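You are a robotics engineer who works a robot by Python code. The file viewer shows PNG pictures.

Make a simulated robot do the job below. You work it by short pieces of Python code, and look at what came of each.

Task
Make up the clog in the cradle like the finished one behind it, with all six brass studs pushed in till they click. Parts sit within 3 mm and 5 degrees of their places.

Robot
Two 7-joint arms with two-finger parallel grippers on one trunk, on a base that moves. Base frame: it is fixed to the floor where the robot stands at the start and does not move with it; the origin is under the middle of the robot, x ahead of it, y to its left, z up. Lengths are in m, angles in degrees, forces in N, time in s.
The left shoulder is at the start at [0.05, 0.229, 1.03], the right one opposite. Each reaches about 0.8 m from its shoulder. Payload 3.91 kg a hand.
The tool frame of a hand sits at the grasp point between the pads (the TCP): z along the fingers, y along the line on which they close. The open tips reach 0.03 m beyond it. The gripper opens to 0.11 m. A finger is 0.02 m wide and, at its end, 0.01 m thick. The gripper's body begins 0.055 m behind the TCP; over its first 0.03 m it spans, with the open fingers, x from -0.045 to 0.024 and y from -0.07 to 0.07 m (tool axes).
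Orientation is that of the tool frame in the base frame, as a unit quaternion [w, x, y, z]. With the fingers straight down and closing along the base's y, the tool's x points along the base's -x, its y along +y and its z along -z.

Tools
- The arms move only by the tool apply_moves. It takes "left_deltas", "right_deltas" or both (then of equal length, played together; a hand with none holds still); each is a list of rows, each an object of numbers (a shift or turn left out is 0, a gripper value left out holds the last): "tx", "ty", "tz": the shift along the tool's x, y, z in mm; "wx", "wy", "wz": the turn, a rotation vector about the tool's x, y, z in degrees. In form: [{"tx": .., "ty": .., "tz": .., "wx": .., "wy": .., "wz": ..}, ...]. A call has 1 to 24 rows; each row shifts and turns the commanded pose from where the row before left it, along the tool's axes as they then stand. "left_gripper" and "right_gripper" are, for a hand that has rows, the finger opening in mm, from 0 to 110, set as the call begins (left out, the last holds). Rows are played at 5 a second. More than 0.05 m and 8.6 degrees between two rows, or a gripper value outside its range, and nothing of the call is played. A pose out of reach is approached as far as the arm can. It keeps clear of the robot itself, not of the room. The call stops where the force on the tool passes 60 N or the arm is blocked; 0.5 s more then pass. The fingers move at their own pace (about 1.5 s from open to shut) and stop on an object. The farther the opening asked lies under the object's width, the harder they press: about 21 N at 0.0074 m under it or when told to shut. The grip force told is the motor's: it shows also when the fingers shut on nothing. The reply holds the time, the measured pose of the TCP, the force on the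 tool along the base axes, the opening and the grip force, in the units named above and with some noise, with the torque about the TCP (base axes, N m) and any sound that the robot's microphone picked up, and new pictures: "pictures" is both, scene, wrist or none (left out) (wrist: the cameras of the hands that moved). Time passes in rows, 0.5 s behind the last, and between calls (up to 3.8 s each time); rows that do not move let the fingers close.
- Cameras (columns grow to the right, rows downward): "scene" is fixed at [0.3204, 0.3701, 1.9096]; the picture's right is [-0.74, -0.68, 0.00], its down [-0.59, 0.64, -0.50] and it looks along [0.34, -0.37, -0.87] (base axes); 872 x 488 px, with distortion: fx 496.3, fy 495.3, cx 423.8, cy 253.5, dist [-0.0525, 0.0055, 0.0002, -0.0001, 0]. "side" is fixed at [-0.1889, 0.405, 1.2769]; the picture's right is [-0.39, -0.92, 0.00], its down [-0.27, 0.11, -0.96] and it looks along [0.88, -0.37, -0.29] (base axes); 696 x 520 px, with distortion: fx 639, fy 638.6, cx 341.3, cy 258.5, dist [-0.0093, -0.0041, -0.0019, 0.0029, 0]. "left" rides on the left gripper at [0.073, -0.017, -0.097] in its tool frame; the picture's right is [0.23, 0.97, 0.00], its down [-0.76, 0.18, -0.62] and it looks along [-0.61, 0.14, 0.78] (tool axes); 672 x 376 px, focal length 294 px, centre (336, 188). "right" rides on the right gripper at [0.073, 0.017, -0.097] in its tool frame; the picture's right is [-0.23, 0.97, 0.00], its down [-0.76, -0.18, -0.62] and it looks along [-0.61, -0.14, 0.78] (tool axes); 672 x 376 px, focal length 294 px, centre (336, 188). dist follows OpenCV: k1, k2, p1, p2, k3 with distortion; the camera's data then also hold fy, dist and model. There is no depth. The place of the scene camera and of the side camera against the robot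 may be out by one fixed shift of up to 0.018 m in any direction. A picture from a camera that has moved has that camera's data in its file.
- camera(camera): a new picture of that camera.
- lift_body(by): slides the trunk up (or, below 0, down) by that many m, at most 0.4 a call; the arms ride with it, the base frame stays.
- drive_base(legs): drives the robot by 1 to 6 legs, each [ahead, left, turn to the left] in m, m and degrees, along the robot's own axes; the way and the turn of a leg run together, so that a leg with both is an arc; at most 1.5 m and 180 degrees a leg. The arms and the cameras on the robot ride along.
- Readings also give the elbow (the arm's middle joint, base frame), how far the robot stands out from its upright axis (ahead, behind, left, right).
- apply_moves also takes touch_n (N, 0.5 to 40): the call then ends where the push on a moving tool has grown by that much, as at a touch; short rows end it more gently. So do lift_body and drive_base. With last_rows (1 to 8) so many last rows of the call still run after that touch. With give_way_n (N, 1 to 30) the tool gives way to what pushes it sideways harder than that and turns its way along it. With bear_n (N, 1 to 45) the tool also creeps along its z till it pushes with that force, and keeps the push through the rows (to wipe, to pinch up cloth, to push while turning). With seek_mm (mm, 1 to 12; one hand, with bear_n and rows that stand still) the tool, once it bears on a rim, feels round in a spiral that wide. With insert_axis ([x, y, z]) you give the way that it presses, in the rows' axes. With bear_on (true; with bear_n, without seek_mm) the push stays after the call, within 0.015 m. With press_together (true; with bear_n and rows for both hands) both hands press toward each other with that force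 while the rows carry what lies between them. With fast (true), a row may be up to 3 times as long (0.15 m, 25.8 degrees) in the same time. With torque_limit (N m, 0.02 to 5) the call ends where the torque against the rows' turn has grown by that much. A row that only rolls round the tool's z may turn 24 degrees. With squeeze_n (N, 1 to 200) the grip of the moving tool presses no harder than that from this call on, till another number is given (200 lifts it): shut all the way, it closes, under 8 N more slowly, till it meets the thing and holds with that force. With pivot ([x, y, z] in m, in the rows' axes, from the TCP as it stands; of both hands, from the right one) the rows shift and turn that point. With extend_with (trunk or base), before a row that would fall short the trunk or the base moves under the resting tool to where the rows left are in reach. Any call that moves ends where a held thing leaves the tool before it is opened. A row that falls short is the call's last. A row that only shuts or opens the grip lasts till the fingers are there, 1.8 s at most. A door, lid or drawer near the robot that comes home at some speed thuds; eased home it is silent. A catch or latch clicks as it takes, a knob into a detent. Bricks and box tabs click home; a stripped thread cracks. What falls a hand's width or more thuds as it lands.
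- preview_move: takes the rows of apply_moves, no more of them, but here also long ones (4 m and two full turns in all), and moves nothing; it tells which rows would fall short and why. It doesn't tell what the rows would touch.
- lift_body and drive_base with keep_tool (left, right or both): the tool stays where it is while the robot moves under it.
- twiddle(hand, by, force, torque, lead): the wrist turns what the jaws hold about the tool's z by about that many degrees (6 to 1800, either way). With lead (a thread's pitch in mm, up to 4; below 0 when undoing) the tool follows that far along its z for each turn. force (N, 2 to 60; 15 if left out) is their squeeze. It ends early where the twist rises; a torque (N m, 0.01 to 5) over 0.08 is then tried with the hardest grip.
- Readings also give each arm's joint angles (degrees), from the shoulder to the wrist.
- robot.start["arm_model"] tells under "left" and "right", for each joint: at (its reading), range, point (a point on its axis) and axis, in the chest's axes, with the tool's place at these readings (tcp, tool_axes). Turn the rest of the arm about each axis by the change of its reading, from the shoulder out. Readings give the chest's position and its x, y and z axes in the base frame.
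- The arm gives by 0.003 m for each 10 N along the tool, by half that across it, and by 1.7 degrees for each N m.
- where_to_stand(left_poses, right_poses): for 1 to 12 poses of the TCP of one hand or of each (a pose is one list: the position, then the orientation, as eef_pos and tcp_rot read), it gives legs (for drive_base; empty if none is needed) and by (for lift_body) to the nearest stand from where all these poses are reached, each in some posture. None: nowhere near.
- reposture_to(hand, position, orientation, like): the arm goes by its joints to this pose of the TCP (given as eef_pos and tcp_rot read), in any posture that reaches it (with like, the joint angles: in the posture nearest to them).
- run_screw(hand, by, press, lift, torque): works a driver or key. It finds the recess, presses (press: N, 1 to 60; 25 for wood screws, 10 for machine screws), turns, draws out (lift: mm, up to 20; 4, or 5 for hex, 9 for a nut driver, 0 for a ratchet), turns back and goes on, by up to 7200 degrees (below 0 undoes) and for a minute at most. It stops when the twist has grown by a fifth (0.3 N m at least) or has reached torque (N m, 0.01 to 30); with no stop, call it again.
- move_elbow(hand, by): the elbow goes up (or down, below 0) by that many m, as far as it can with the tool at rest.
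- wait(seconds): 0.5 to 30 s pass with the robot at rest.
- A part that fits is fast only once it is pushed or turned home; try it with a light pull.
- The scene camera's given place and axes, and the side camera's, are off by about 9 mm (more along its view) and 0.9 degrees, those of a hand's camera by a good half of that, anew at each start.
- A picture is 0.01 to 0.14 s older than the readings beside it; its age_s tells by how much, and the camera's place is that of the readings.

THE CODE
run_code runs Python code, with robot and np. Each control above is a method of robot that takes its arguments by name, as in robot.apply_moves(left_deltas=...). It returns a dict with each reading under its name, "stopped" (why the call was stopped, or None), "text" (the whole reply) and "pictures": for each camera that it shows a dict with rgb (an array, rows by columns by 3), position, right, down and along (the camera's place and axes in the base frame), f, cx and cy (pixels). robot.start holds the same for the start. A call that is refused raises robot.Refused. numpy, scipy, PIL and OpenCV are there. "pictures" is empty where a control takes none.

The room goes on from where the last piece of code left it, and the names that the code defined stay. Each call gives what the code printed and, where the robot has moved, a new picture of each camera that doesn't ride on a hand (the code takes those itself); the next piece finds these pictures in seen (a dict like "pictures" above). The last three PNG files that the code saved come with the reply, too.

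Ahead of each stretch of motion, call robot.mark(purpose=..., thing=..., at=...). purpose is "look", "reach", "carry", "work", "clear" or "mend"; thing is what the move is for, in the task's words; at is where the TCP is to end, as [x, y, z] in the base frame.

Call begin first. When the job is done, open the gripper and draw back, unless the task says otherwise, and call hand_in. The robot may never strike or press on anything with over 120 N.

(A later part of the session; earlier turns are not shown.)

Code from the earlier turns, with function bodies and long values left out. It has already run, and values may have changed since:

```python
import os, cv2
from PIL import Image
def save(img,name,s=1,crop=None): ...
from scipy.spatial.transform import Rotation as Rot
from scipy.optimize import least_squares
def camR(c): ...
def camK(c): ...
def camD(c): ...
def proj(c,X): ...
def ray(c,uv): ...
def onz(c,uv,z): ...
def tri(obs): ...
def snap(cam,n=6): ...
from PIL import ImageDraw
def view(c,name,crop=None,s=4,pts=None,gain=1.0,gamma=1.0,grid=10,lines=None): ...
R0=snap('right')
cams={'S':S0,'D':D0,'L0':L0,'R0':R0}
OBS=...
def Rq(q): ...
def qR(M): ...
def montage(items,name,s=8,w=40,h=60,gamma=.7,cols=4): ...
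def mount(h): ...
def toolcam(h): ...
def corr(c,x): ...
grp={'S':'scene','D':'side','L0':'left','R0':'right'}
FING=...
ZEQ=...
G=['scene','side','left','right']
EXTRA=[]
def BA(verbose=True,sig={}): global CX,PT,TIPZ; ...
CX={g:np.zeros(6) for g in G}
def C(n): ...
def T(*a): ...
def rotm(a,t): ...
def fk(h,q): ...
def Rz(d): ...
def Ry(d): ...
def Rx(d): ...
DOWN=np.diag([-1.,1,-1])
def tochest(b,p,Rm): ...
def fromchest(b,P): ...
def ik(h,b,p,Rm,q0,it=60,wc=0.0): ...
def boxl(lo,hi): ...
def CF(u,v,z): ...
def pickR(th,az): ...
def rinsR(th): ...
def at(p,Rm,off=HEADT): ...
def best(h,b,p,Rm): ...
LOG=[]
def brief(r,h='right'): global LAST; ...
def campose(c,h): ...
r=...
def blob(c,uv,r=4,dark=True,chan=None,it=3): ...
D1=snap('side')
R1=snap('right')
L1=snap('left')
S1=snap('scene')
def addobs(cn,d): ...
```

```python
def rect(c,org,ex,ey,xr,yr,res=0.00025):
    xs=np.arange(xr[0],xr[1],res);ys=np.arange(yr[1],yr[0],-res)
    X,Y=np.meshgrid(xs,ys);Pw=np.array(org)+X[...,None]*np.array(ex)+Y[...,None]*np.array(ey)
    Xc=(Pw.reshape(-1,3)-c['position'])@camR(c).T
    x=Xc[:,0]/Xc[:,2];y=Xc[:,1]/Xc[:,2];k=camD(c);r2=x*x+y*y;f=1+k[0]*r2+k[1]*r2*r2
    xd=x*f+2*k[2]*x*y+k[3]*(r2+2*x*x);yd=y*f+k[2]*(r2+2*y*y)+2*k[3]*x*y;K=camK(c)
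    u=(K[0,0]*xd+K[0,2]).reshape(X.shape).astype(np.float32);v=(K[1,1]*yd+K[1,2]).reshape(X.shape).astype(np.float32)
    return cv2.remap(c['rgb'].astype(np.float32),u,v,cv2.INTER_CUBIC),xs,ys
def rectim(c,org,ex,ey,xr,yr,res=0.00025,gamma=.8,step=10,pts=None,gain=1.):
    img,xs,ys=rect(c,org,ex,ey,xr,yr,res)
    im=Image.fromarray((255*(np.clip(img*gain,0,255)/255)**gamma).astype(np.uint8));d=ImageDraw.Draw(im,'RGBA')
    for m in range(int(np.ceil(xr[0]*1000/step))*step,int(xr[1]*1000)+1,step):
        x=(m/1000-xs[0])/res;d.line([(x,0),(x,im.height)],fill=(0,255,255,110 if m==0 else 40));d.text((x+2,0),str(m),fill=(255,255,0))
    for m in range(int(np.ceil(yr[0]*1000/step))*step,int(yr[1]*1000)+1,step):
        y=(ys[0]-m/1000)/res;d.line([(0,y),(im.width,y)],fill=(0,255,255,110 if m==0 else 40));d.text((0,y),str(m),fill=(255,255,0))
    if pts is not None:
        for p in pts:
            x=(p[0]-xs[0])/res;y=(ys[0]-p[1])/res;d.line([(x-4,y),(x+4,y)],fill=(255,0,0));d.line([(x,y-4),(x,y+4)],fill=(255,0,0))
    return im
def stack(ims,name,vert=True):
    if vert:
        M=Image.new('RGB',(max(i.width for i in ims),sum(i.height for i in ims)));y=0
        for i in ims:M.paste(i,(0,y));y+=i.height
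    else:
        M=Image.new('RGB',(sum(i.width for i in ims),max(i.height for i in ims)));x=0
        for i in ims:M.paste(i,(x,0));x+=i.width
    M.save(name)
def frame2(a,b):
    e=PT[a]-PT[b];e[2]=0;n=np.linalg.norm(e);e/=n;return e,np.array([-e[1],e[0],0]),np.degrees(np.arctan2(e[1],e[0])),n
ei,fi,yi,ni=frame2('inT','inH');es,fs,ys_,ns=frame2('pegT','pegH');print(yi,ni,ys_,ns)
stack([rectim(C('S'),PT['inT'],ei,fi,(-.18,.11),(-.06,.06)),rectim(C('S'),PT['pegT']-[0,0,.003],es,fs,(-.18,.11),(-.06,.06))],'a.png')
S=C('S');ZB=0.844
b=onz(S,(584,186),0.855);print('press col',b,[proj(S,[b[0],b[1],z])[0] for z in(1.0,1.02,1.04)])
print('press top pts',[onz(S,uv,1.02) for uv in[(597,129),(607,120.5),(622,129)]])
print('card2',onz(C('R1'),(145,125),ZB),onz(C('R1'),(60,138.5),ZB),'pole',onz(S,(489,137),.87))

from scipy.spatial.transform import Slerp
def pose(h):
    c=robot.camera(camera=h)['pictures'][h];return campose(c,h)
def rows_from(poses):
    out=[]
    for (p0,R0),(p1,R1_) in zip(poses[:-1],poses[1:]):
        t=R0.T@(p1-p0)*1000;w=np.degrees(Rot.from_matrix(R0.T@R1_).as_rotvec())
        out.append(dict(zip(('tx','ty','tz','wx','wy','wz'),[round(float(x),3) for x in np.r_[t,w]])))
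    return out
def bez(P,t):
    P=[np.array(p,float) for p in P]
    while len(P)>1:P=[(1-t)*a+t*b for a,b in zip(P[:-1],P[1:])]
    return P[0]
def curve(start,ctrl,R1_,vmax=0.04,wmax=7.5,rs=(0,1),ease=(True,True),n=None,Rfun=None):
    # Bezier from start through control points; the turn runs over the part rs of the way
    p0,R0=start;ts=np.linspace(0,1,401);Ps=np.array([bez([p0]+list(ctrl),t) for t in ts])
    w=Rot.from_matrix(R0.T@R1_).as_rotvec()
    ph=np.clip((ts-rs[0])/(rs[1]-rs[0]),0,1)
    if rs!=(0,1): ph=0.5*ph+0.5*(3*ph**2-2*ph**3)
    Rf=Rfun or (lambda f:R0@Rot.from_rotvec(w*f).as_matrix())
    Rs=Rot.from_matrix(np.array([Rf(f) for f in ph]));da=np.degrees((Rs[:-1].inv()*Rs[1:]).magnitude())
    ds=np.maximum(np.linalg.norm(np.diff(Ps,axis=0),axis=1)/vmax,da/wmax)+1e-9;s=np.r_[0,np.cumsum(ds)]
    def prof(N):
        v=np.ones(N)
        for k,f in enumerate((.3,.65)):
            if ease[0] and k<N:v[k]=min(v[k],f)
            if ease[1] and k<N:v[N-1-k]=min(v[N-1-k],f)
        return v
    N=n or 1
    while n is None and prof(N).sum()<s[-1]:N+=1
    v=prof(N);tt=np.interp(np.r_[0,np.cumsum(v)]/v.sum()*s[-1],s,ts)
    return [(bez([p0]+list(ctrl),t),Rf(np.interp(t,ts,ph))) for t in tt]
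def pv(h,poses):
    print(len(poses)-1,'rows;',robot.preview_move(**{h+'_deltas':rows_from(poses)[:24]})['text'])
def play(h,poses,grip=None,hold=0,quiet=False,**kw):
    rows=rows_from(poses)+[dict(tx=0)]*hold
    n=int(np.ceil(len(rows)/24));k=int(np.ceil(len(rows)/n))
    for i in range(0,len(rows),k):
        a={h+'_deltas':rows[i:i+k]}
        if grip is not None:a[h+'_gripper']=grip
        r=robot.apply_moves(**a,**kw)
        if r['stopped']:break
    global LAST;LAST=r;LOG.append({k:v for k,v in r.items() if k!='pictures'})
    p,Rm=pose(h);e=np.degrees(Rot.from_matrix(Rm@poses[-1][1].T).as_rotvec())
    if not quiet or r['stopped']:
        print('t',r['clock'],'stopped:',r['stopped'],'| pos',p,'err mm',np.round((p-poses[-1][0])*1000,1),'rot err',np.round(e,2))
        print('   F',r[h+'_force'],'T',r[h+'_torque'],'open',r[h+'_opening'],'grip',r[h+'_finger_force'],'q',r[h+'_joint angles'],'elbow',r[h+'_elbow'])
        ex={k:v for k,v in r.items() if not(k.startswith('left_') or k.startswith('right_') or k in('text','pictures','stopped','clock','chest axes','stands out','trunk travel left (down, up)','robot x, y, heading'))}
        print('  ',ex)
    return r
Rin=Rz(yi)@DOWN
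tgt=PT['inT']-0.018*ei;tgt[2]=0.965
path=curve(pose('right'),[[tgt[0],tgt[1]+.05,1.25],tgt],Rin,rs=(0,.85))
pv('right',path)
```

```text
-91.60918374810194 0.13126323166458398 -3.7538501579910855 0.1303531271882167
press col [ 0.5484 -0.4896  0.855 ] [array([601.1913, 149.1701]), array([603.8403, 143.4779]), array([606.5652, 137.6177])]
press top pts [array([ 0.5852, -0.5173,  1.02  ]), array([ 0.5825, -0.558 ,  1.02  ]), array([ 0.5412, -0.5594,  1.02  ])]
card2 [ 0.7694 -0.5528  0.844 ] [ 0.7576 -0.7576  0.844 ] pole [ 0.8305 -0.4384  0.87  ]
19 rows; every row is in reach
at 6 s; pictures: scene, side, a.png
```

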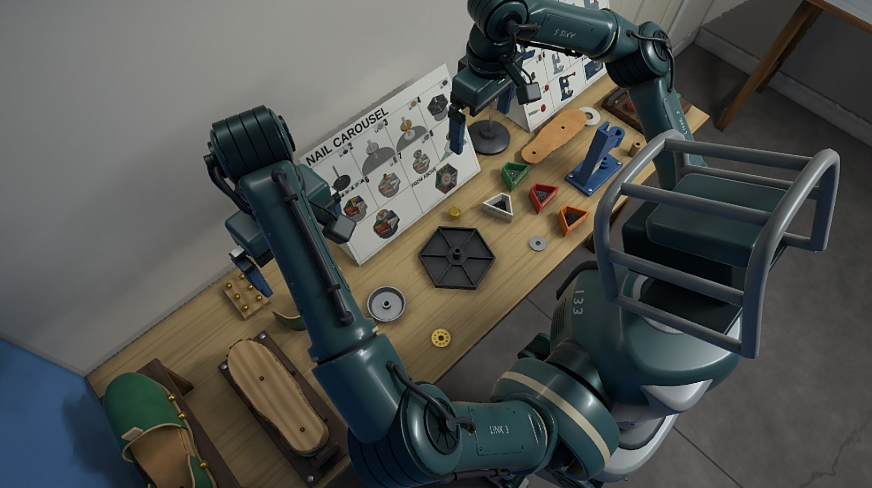

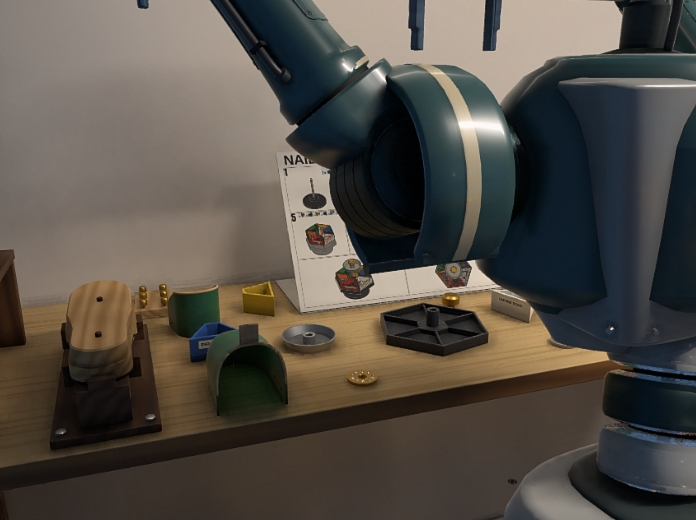

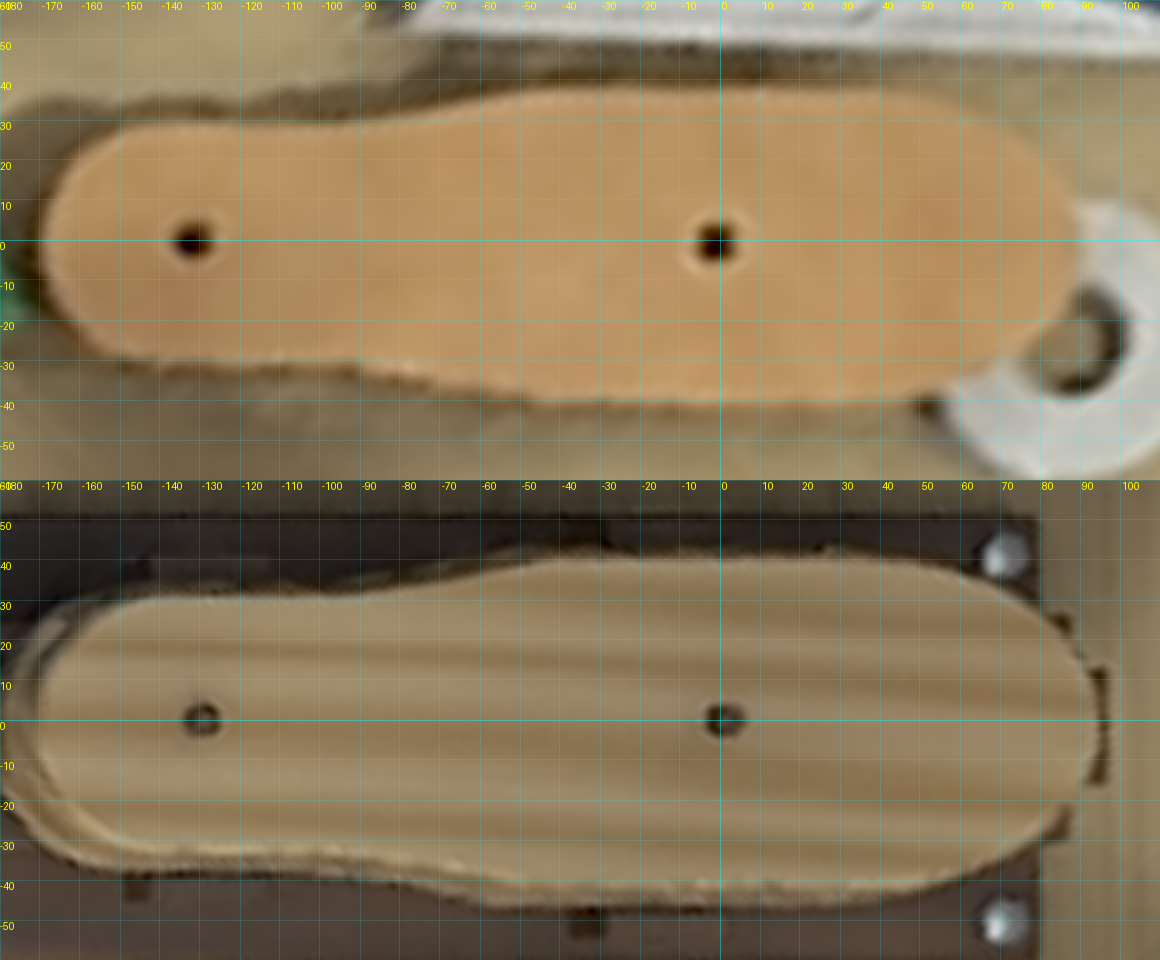

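```python
tgt=PT['inT']-0.030*ei;tgt[2]=0.975
path=curve(pose('right'),[[tgt[0],tgt[1]+.05,1.25],tgt],Rin,rs=(0,.85))
robot.mark(purpose='reach',thing='insole',at=[float(tgt[0]),float(tgt[1]),0.889])
r=play('right',path,grip=92)
R2=snap('right');cams['R2']=R2;grp['R2']='right'
view(R2,'a.png',None,2,grid=20,pts=proj(C('R2'),[PT['inT'],PT['inH']]))
```

```text
t 9.8 stopped: None | pos [ 0.7076 -0.5847  0.9741] err mm [ 0.4 -0.9 -0.9] rot err [0.09 0.32 0.05]
   F [0.4, 0.0, 0.2] T [0.02, 0.03, 0.0] open 0.0917 grip 0.0 q [111.6, 68.3, -124.2, 72.7, -78.1, 79.4, -87.4] elbow [0.414, -0.5704, 1.2159]
   {"right joints allow a turn about the tool's z of": [260.0, -80.0], 'chest position': [0.2353, -0.0605, 1.1785]}
at 10 s; pictures: scene, side, a.png
```

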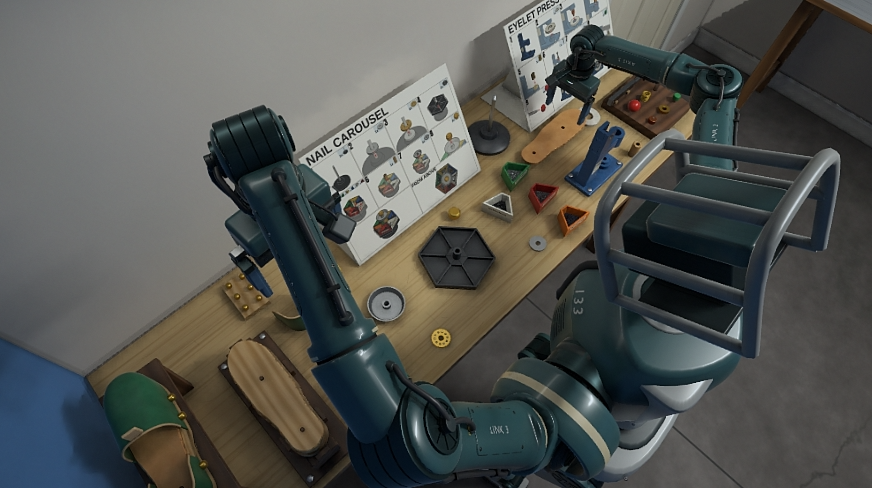

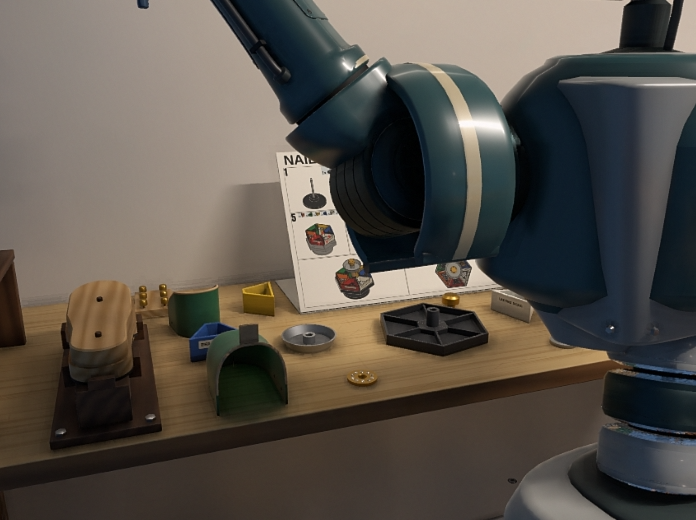

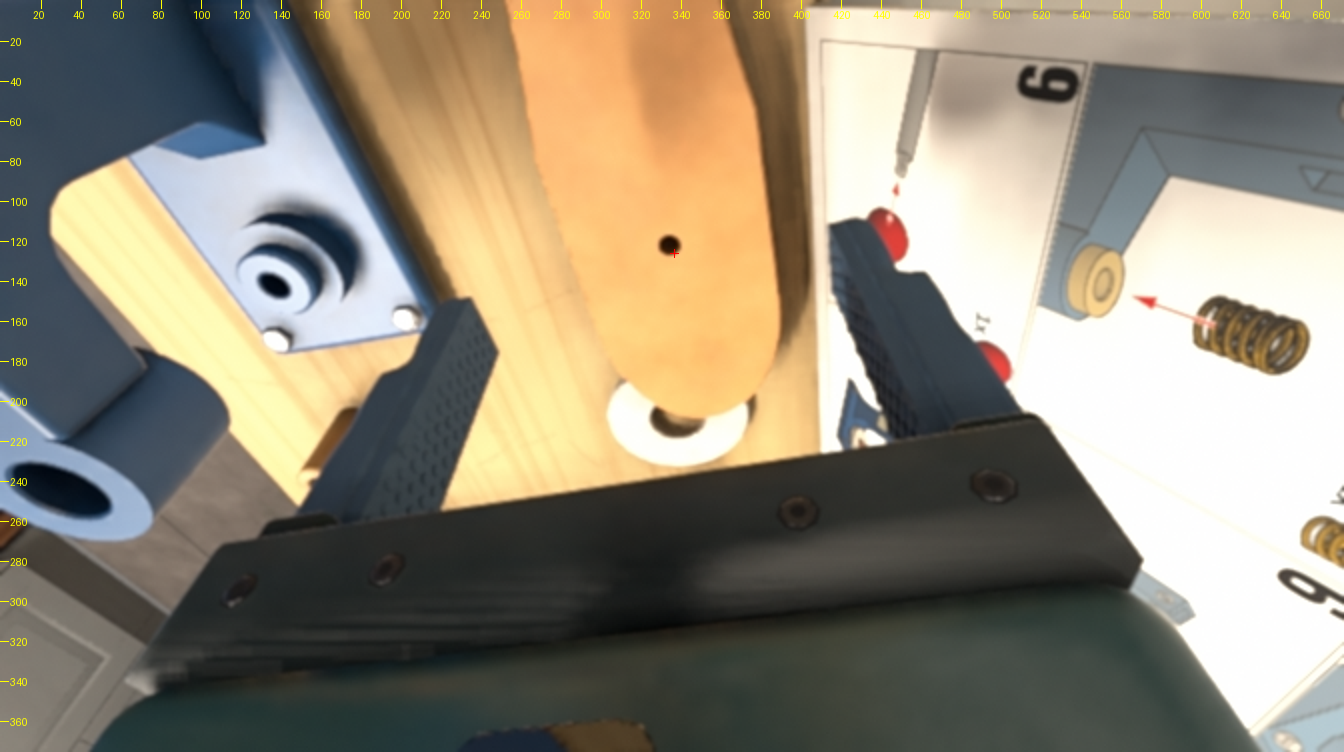

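```python
montage([(R2,(235,162)),(R2,(420,128)),(R2,(334,122)),(R2,(170,160))],'a.png',s=8,w=44,h=64)
view(R2,'b.png',(100,110,230,200),8)
addobs('R2',{'inT':blob(R2,(334,121.5),r=8)})
print(OBS['inT'])
```

```text
{'S': (562.5, 126.9), 'D': (641, 272.3), 'R0': (104.5, 247.2), 'R1': (93.02, 107.74), 'R2': (334.29, 122.07)}
at 10 s; pictures: _m.png, a.png, b.png
```

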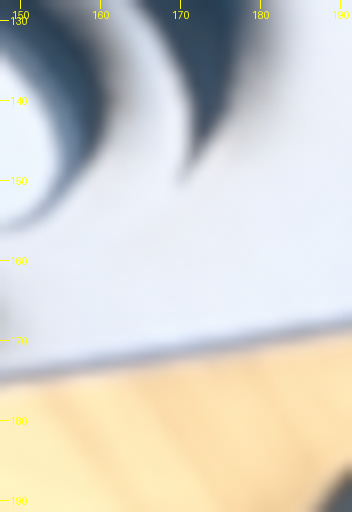

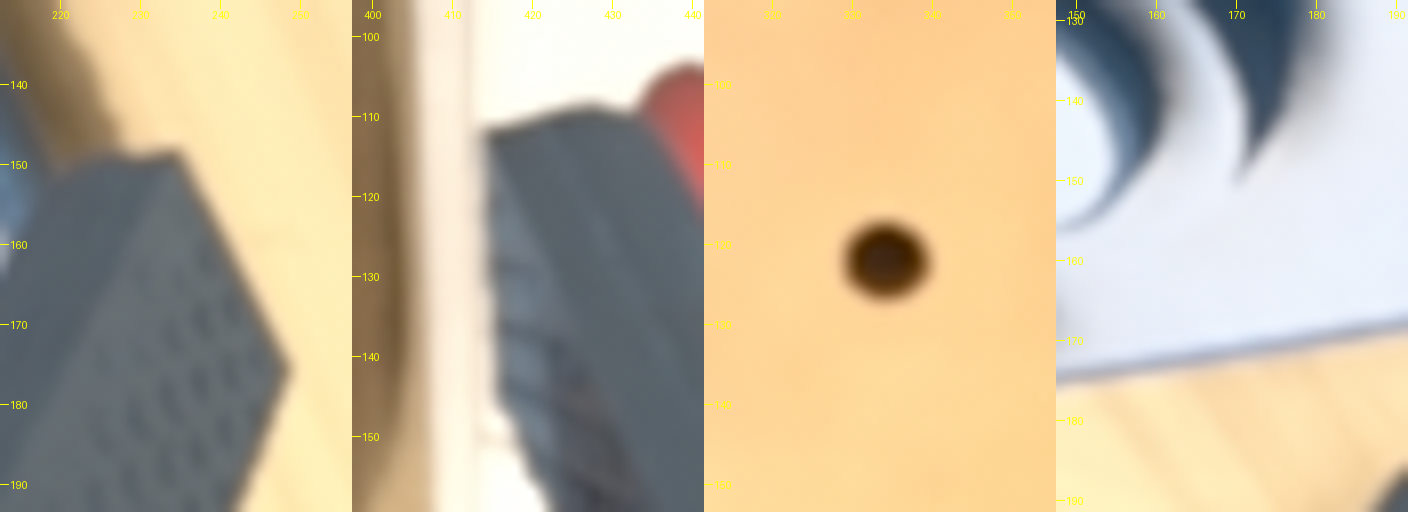

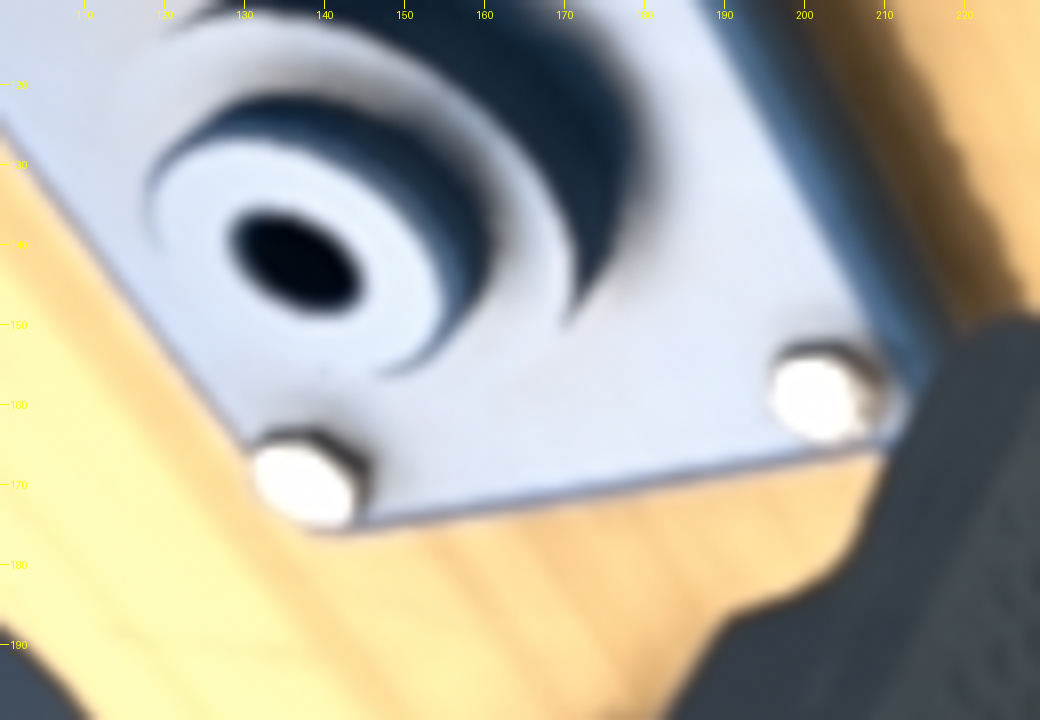

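```python
def montage(items,name,s=8,w=40,h=60,gamma=.7,cols=4):
    ims=[]
    for c,(u,v),*rest in items:
        u=int(round(u));v=int(round(v))
        view(c,name,(u-w//2,v-h//2,u+w//2,v+h//2),s,gamma=gamma,pts=rest[0] if rest else None); ims.append(Image.open(name).copy())
    W,H=ims[0].size; n=len(ims); r=(n+cols-1)//cols
    M=Image.new('RGB',(W*min(n,cols),H*r))
    for i,im in enumerate(ims): M.paste(im,(W*(i%cols),H*(i//cols)))
    M.save(name)
OBS['anvil']={'R2':(136.5,142.2),'S':(604.3,158),'R0':(53.3,196.2)}
OBS['pb1']={'R2':(138.3,169.3),'S':(618.5,162.7),'R0':(30.5,178.5)}
OBS['pb2']={'R2':(203,158.5),'R1':(41.5,44.5)}
OBS['pb3']={'S':(570.3,175),'R0':(121,196.3),'R1':(109,31.3)}
OBS['pb4']={'S':(589.5,189.2),'R0':(98.7,168.8)}
ZEQ.append(['pb1','pb2','pb3','pb4'])
FING['right']+=[((.01,-.04585),(234.9,147.8)),((-.01,-.04585),(249,175.8)),((.01,.04585),(413.8,111.5))]
import io,contextlib
def BAq(show=()):
    b=io.StringIO()
    with contextlib.redirect_stdout(b): BA(sig=SIG)
    for l in b.getvalue().splitlines():
        if l.split()[0] in ('scene','side','left','right','tipz') or l.split()[0] in show or show=='all': print(l)
SIG={'standLeg':3,'knob':1.0,'gear':1.0}
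BAq(['inT','inH','anvil','pb1','pb2','pb3','pb4','pegT','pegH','vampcornerL'])
ei,fi,yi,ni=frame2('inT','inH');print(yi,ni)
stack([rectim(C('R2'),PT['inT'],ei,fi,(-.10,.11),(-.06,.07),res=.0002)],'a.png')
```

```text
scene [-8.3972  3.0117 11.8984] [ 0.9128 -0.0509  0.497 ] sd [3.6522 4.7065 1.8344] [0.2272 0.1656 0.1168]
side [-11.7494  12.0554   7.783 ] [ 0.0955  0.051  -0.0663] sd [1.9924 3.125  1.6105] [0.1749 0.0962 0.1492]
left [-0.8132  2.339   8.185 ] [0.2122 0.4202 0.2812] sd [0.3911 0.8159 0.9282] [0.1405 0.105  0.1044]
right [ 4.9872  0.3693 -7.0746] [ 0.2328 -0.3998  0.3367] sd [0.2949 0.7207 0.9415] [0.119  0.0552 0.083 ]
tipz 0.029949689005884295 [[0.2, -1.0], [0.6, 1.4], [-0.2, -0.8], [-1.1, 0.8]] [[-0.9, -0.6], [0.3, 0.8], [0.3, 0.3], [0.5, 0.2], [-0.6, -0.7], [0.6, 1.4], [-1.0, -0.9]]
pegH [0.5938 0.4098 0.9514] [1.4 1.  1.7] {'S': [0.1, 0.2], 'D': [-0.2, -0.0], 'L0': [-0.3, 0.1]}
pegT [0.7238 0.4015 0.9514] [1.4 1.  1.7] {'S': [0.0, -0.1], 'D': [-0.1, 0.0], 'L0': [-0.1, -0.1], 'L1': [0.1, 0.0]}
inH [ 0.7097 -0.48    0.8651] [1.2 1.6 2.3] {'S': [-0.0, 0.2], 'D': [-0.1, -0.3], 'R1': [-0.1, -0.0]}
inT [ 0.7055 -0.6098  0.8654] [0.5 1.  2.2] {'S': [-0.1, 0.2], 'D': [-0.1, -0.1], 'R0': [0.1, -0.3], 'R1': [-0.1, -0.1], 'R2': [0.1, 0.0]}
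vampcornerL [0.5316 0.2823 0.8443] [1.1 0.9 1.6] {'D': [-0.3, -0.2], 'L0': [0.0, -0.2], 'R0': [-0.2, -0.1]}
anvil [ 0.5557 -0.5827  0.8791] [0.9 0.5 1.6] {'S': [-0.2, 0.1], 'R0': [0.1, -0.1], 'R2': [-0.0, 0.1]}
pb1 [ 0.5228 -0.6138  0.8612] [0.9 0.6 1.6] {'S': [0.0, -0.3], 'R0': [0.3, -0.1], 'R2': [-0.1, 0.2]}
pb2 [ 0.586  -0.617   0.8616] [1.  0.8 1.8] {'R1': [-0.1, -0.4], 'R2': [0.2, -0.2]}
pb3 [ 0.5936 -0.488   0.8613] [1.  1.3 1.8] {'S': [0.2, -0.1], 'R0': [0.1, 0.3], 'R1': [-0.0, -0.2]}
pb4 [ 0.5308 -0.4837  0.8614] [1.1 1.7 1.9] {'S': [0.0, -0.1], 'R0': [0.0, -0.1]}
-91.82282011292699 0.12986126755418745
at 10 s; pictures: a.png
```

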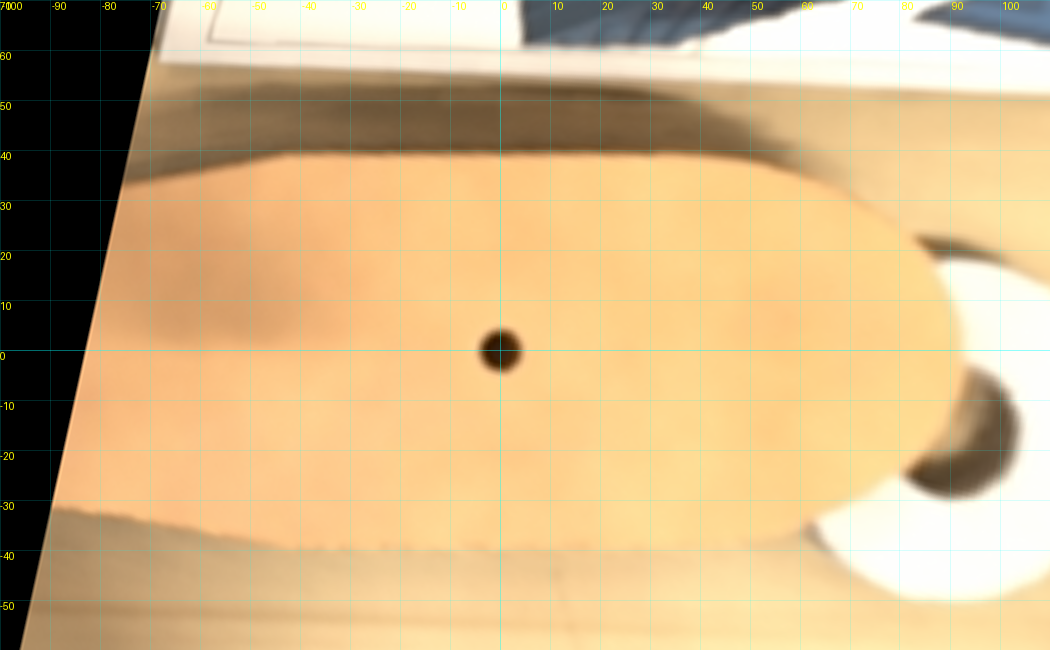

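```python
Rin=Rz(yi)@DOWN
tgt=PT['inT']-0.029*ei;tgt[2]=PT['inT'][2]+0.030-0.0048
p,Rm=pose('right')
# CMD: the last commanded pose, from which the next rows start
CMD={'right':path[-1]}
def go(h,ctrl,R1_,grip=None,hold=0,vmax=.04,wmax=7.5,rs=(0,1),ease=(True,True),n=None,start=None,Rfun=None,preview=False,**kw):
    global path
    path=curve(start or CMD[h],ctrl,R1_,vmax,wmax,rs,ease,n,Rfun)
    if preview: return pv(h,path)
    r=play(h,path,grip,hold,**kw)
    CMD[h]=path[-1] if not r['stopped'] else pose(h)
    return r
r=go('right',[tgt],Rin,vmax=.02)
R3=snap('right');cams['R3']=R3;grp['R3']='right'
uv=proj(C('R3'),PT['inT'])[0];print(uv)
addobs('R3',{'inT':blob(R3,uv,r=13)});print(OBS['inT'])
view(R3,'a.png',None,2,grid=20,pts=proj(C('R3'),[PT[k] for k in('inT','anvil','pb1','pb2')]))
```

```text
t 11.5 stopped: None | pos [ 0.7059 -0.5785  0.8916] err mm [-0.6  2.3  1. ] rot err [-0.03  0.19  0.01]
   F [-0.8, 0.5, 0.2] T [0.03, -0.02, -0.03] open 0.0917 grip 0.0 q [98.2, 66.6, -121.6, 70.9, -78.6, 68.6, -86.7] elbow [0.4252, -0.5685, 1.1865]
   {"right joints allow a turn about the tool's z of": [260.0, -80.0], 'chest position': [0.2341, -0.0603, 1.1789]}
[338.8976 195.7692]
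{'S': (562.5, 126.9), 'D': (641, 272.3), 'R0': (104.5, 247.2), 'R1': (93.02, 107.74), 'R2': (334.29, 122.07), 'R3': (336.55, 197.11)}
at 12 s; pictures: scene, side, a.png
```

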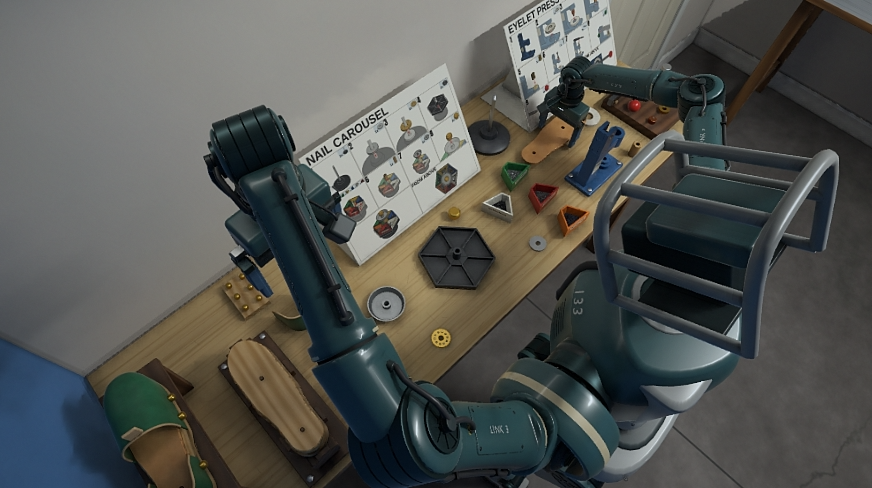

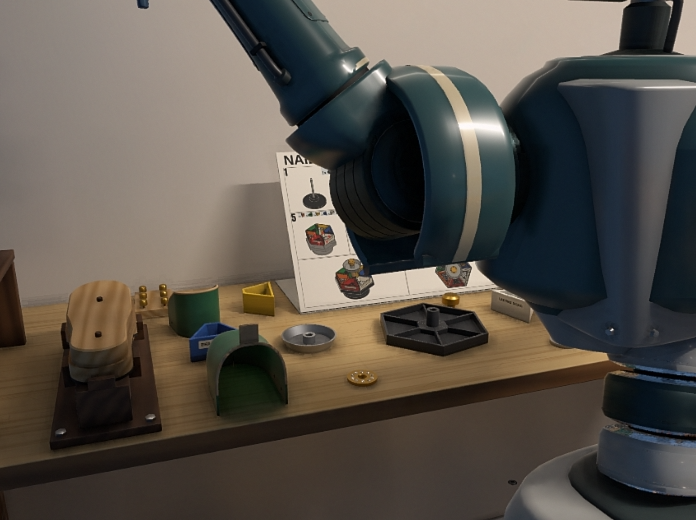

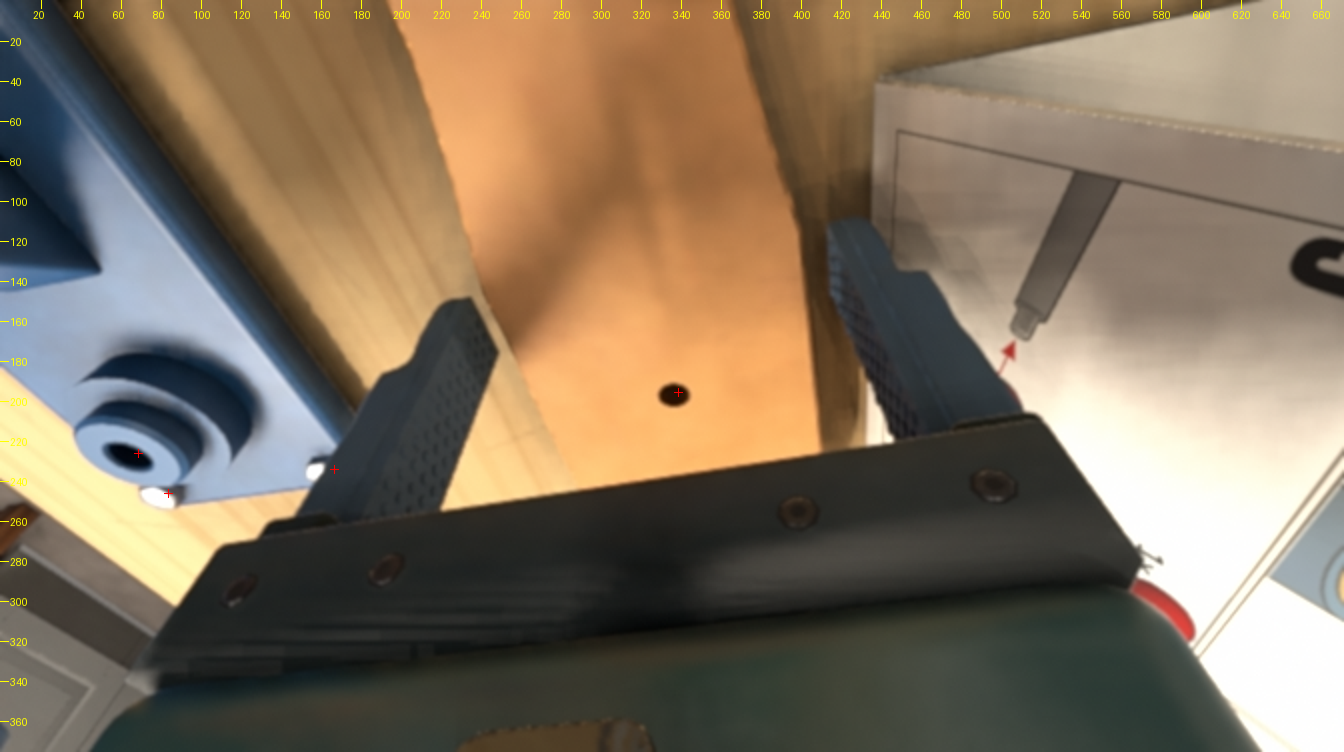

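```python
for l,cn in((LOG[-2],'R2'),(LOG[-1],'R3')):
    b=l['robot x, y, heading'];p,Rm,_,_=fk('right',l['right_joint angles'])
    print(l['right_eef_pos'],campose(cams[cn],'right')[0],np.array(l['chest position'])+np.array(l['chest axes']).T@p,l['chest position'],b,l['chest axes'],l['right_tcp_rot'],np.round(qR(campose(cams[cn],'right')[1]),4),cams[cn]['age_s'])
addobs('R3',{'anvil':blob(R3,(63.5,228),r=15)})
print(OBS['anvil'])
PW=0.0095
def BA(verbose=True,sig={}):
    global CX,PT,TIPZ,DP
    names=[k for k in OBS if len(OBS[k])>=2]
    hp=[c for c in cams if grp[c] in('left','right')]
    X0=[PT[k] if k in PT else tri([(corr(cams[c],CX[grp[c]]),uv) for c,uv in OBS[k].items()])[0] for k in names]
    x0=np.r_[np.concatenate([CX[g] for g in G]),0.03,np.concatenate(X0),np.zeros(6*len(hp))]
    n0=25+3*len(names)
    Ms={c:camR(cams[c]) for c in cams};KS={c:[k for k in names if c in OBS[k]] for c in cams}
    IX={c:[names.index(k) for k in KS[c]] for c in cams};UV={c:np.array([OBS[k][c] for k in KS[c]]) for c in cams}
    SG={c:np.array([[sig.get((k,c),sig.get(k,0.5))] for k in KS[c]]) for c in cams}
    def pj(c,M,pos,X):
        Xc=(X-pos)@M.T;x=Xc[:,0]/Xc[:,2];y=Xc[:,1]/Xc[:,2]
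        if 'dist' in c:
            k=c['dist'];r2=x*x+y*y;f=1+k[0]*r2+k[1]*r2*r2
            x,y=x*f+2*k[2]*x*y+k[3]*(r2+2*x*x),y*f+k[2]*(r2+2*y*y)+2*k[3]*x*y
        return np.c_[c['f']*x+c['cx'],c.get('fy',c['f'])*y+c['cy']]
    def res(x,detail=False):
        cx={g:x[6*i:6*i+6] for i,g in enumerate(G)};tz=x[24];XX=x[25:n0].reshape(-1,3);pts=dict(zip(names,XX));dp=dict(zip(hp,x[n0:].reshape(-1,6)))
        RG={g:cv2.Rodrigues(cx[g][3:].copy())[0] for g in G}
        r=[];det={}
        for cn in cams:
            if not KS[cn]: continue
            M=Ms[cn];pos=cams[cn]['position']+M.T@cx[grp[cn]][:3];M=RG[grp[cn]]@M
            if cn in dp: pos=pos+dp[cn][:3];M=cv2.Rodrigues(dp[cn][3:].copy())[0]@M
            e=pj(cams[cn],M,pos,XX[IX[cn]])-UV[cn]
            if detail:
                for k,ee in zip(KS[cn],e): det.setdefault(k,{})[cn]=np.round(ee,1).tolist()
            r.append((e/SG[cn]).ravel())
        for h in FING:
            p,M=MNT[h]
            e=pj(TC[h],RG[h]@M,p+M.T@cx[h][:3],np.array([(np.sign(a[0])*PW,a[1],tz) for a,b in FING[h]]))-np.array([b for a,b in FING[h]])
            det['f'+h]=np.round(e,1).tolist(); r.append(e.ravel()/0.7)
        for g in G:
            r.append(cx[g][:3]/(0.012 if g in G[:2] else 0.005)); r.append(cx[g][3:]/np.radians(0.7 if g in G[:2] else 0.4))
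        r.append([(tz-.03)/.0005])
        D_=x[n0:].reshape(-1,6);r.append((D_[:,:3]/SDP).ravel());r.append((D_[:,3:]/np.radians(SDR)).ravel())
        for z in ZEQ:
            zz=np.array([pts[k][2] for k in z if k in pts]); r.append((zz-zz.mean())/0.0005)
        for f in EXTRA: r.append(np.atleast_1d(f(pts)))
        if detail: return cx,pts,tz,det,dp
        return np.concatenate(r)
    s=least_squares(res,x0,loss='soft_l1',x_scale=0.01,max_nfev=25)
    CX,PT2,TIPZ,det,DP=res(s.x,True);PT.update(PT2)
    cov=np.linalg.pinv(s.jac.T@s.jac);sd=np.sqrt(np.diag(cov))
    if verbose:
        for i,g in enumerate(G): print(g,np.round(CX[g][:3]*1000,2),np.round(np.degrees(CX[g][3:]),2),'sd',np.round(sd[6*i:6*i+3]*1000,2),np.round(np.degrees(sd[6*i+3:6*i+6]),2))
        print('tipz',round(TIPZ,5),'cost',round(s.cost,1),det['fleft'],det['fright'])
        print('dp',{k:np.round(v[:3]*1000,1).tolist() for k,v in DP.items()})
        for i,k in enumerate(names): print(k,PT[k],np.round(sd[25+3*i:28+3*i]*1000,1),det[k])
MNT={h:mount(h) for h in('left','right')};TC={h:toolcam(h) for h in MNT}
SDP=0.0006;SDR=0.05
def C(n):
    c=corr(cams[n],CX[grp[n]])
    if n in DP:
        M=cv2.Rodrigues(DP[n][3:].copy())[0]@camR(c);c['position']=c['position']+DP[n][:3];c['right'],c['down'],c['along']=M
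    return c
BAq(['inT','inH','anvil','pb1','dp','pegT','vampcornerL'])
ei,fi,yi,ni=frame2('inT','inH');print(yi,ni)
stack([rectim(C('R3'),PT['inT'],ei,fi,(-.10,.06),(-.06,.07),res=.00015)],'a.png')
```

```text
[0.706, -0.5833, 0.9749] [ 0.7076 -0.5847  0.9741] [ 0.7065 -0.5848  0.9734] [0.2353, -0.0605, 1.1785] [0.2378, -0.0592, 0.2] [[1.0, 0.0025, 0.0], [-0.0025, 1.0, 0.0001], [0.0, -0.0001, 1.0]] [-0.003, 0.717, 0.697, -0.001] [-0.0025  0.7166  0.6974 -0.0014] 0.041
[0.7065, -0.5807, 0.8904] [ 0.7059 -0.5785  0.8916] [ 0.705  -0.5801  0.8921] [0.2341, -0.0603, 1.1789] [0.2378, -0.0592, 0.2] [[1.0, 0.0025, -0.0001], [-0.0025, 1.0, 0.0001], [0.0001, -0.0001, 1.0]] [0.0, 0.719, 0.695, -0.002] [-0.001   0.7182  0.6958 -0.0014] 0.033
{'R2': (136.5, 142.2), 'S': (604.3, 158), 'R0': (53.3, 196.2), 'R3': (63.95, 227.58)}
scene [-7.97  3.09 12.88] [ 0.87 -0.05  0.46] sd [3.5  4.18 1.92] [0.2  0.17 0.13]
side [-12.39   9.38   9.65] [ 0.19 -0.01  0.04] sd [2.04 2.95 1.75] [0.17 0.1  0.13]
left [-0.48  2.26  8.61] [0.25 0.57 0.32] sd [0.39 0.55 0.57] [0.17 0.12 0.11]
right [ 5.2   0.29 -7.05] [ 0.3  -0.32  0.31] sd [0.32 0.51 0.62] [0.14 0.09 0.1 ]
tipz 0.02998 cost 25.0 [[-0.1, -0.2], [0.4, 0.2], [-0.1, -0.0], [-0.2, 0.0]] [[-0.4, 0.0], [-0.0, -0.1], [0.3, 0.9], [0.5, -1.0], [-0.1, -0.1], [0.3, 0.5], [-1.0, -0.3]]
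dp {'L0': [0.1, -0.1, 0.3], 'R0': [0.2, 0.2, 0.0], 'R1': [-0.2, -0.1, -0.3], 'L1': [-0.2, 0.2, -0.1], 'R2': [-0.4, 0.2, 0.4], 'R3': [0.5, -0.4, -0.4]}
pegT [0.724  0.4004 0.9521] [1.5 1.1 1.6] {'S': [-0.0, -0.1], 'D': [-0.2, -0.1], 'L0': [-0.1, -0.2], 'L1': [-0.0, -0.0]}
inH [ 0.709  -0.4794  0.8671] [1.1 1.5 1.9] {'S': [0.0, 0.2], 'D': [-0.0, -0.3], 'R1': [-0.1, 0.0]}
inT [ 0.705  -0.6091  0.8672] [0.7 1.2 1.8] {'S': [-0.0, 0.1], 'D': [-0.0, 0.0], 'R0': [-0.0, -0.2], 'R1': [-0.0, 0.1], 'R2': [0.0, 0.0], 'R3': [0.0, -0.0]}
vampcornerL [0.532  0.2813 0.8456] [1.2 1.  1.6] {'D': [-0.2, -0.2], 'L0': [0.0, -0.1], 'R0': [-0.3, -0.1]}
anvil [ 0.5556 -0.5821  0.8806] [1.1 0.7 1.3] {'S': [-0.2, 0.0], 'R0': [-0.0, 0.1], 'R2': [-0.3, 0.0], 'R3': [0.2, 0.0]}
pb1 [ 0.5227 -0.6132  0.8625] [1.1 0.8 1.4] {'S': [0.0, -0.3], 'R0': [0.2, -0.0], 'R2': [-0.1, 0.1]}
-91.74503825578248 0.12982118582259494
at 12 s; pictures: a.png
```

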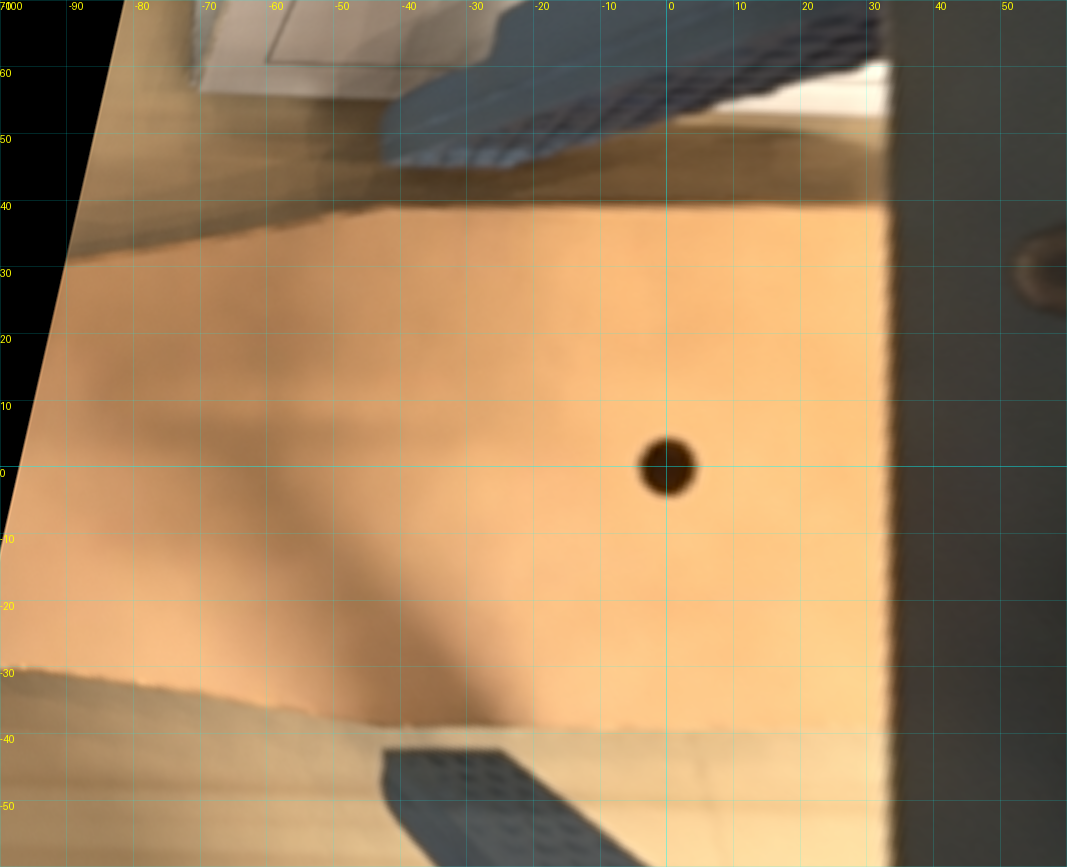

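```python
def fused(h,free=True):
    pc,Rc_=pose(h);pe=np.array(LAST[h+'_eef_pos']);Re=Rq(LAST[h+'_tcp_rot'])
    ps=[pc,pe]+([CMD[h][0]] if free else [])
    return np.mean(ps,0),Rot.from_matrix([Rc_,Re]).mean().as_matrix()
def setpose(c,h,p,Rm):
    pm,M=mount(h);c['position']=p+Rm@pm;c['right'],c['down'],c['along']=M@Rm.T;c['tcp']=(p,Rm);return c
def shot(h,name=None,free=True):
    c=snap(h);setpose(c,h,*fused(h,free))
    if name:cams[name]=c;grp[name]=h
    return c
setpose(R3,'right',*fused('right'))
setpose(R2,'right',np.mean([[0.7072,-0.5838,0.975],[0.706,-0.5833,0.9749],[0.7076,-0.5847,0.9741]],0),campose(R2,'right')[1])
SDP=0.0005
BAq(['inT','inH','anvil','dp','pegT','vampcornerL'])
p=CMD['right'][0]+np.array([-0.0008,0,0.0013])
robot.mark(purpose='reach',thing='insole',at=p.tolist())
r=go('right',[p],Rin,grip=0,n=1,hold=5,squeeze_n=14)
R4=shot('right')
view(R4,'a.png',None,2,grid=20)
```

```text
scene [-7.5   3.37 12.52] [ 0.84 -0.03  0.42] sd [3.47 4.13 1.85] [0.2  0.17 0.13]
side [-12.68   9.67   9.61] [ 0.16 -0.02  0.04] sd [1.99 2.9  1.68] [0.16 0.1  0.13]
left [-0.42  2.16  8.57] [0.29 0.59 0.31] sd [0.38 0.54 0.57] [0.16 0.12 0.1 ]
right [ 5.23  0.18 -7.09] [ 0.35 -0.31  0.28] sd [0.31 0.5  0.61] [0.13 0.08 0.1 ]
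tipz 0.02998 cost 24.4 [[-0.1, -0.2], [0.4, 0.2], [-0.1, -0.1], [-0.2, -0.0]] [[-0.4, 0.1], [0.0, -0.1], [0.3, 0.9], [0.5, -1.0], [-0.1, -0.0], [0.4, 0.5], [-1.0, -0.3]]
dp {'L0': [0.1, -0.1, 0.2], 'R0': [0.1, 0.2, -0.0], 'R1': [-0.2, -0.1, -0.1], 'L1': [-0.1, 0.1, -0.0], 'R2': [0.1, -0.5, 0.1], 'R3': [-0.0, 0.3, -0.0]}
pegT [0.7244 0.4003 0.9521] [1.5 1.  1.6] {'S': [-0.0, -0.1], 'D': [-0.1, -0.1], 'L0': [-0.1, -0.2], 'L1': [-0.0, -0.0]}
inH [ 0.7089 -0.4794  0.8674] [1.  1.5 1.8] {'S': [0.0, 0.2], 'D': [-0.0, -0.3], 'R1': [-0.1, 0.0]}
inT [ 0.705  -0.6092  0.8676] [0.5 1.2 1.7] {'S': [-0.0, 0.1], 'D': [-0.0, -0.0], 'R0': [-0.0, -0.1], 'R1': [-0.0, 0.1], 'R2': [-0.0, 0.1], 'R3': [0.0, -0.1]}
vampcornerL [0.5324 0.2812 0.8455] [1.2 0.9 1.6] {'D': [-0.2, -0.2], 'L0': [0.0, -0.1], 'R0': [-0.2, -0.1]}
anvil [ 0.5554 -0.5824  0.8803] [1.  0.7 1.1] {'S': [-0.2, 0.1], 'R0': [0.0, -0.1], 'R2': [0.1, 0.1], 'R3': [-0.1, 0.0]}
t 12.8 stopped: None | pos [ 0.7052 -0.5801  0.8924] err mm [-0.5  0.7  0.5] rot err [-0.24  0.16 -0.1 ]
   F [0.0, 0.3, -0.2] T [0.01, -0.01, -0.01] open 0.0774 grip 12.1 q [98.4, 66.8, -121.6, 71.3, -78.8, 68.8, -86.5] elbow [0.4234, -0.5711, 1.1893]
   {"right joints allow a turn about the tool's z of": [260.0, -80.0], 'chest position': [0.234, -0.0602, 1.1789]}
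at 13 s; pictures: scene, side, a.png
```

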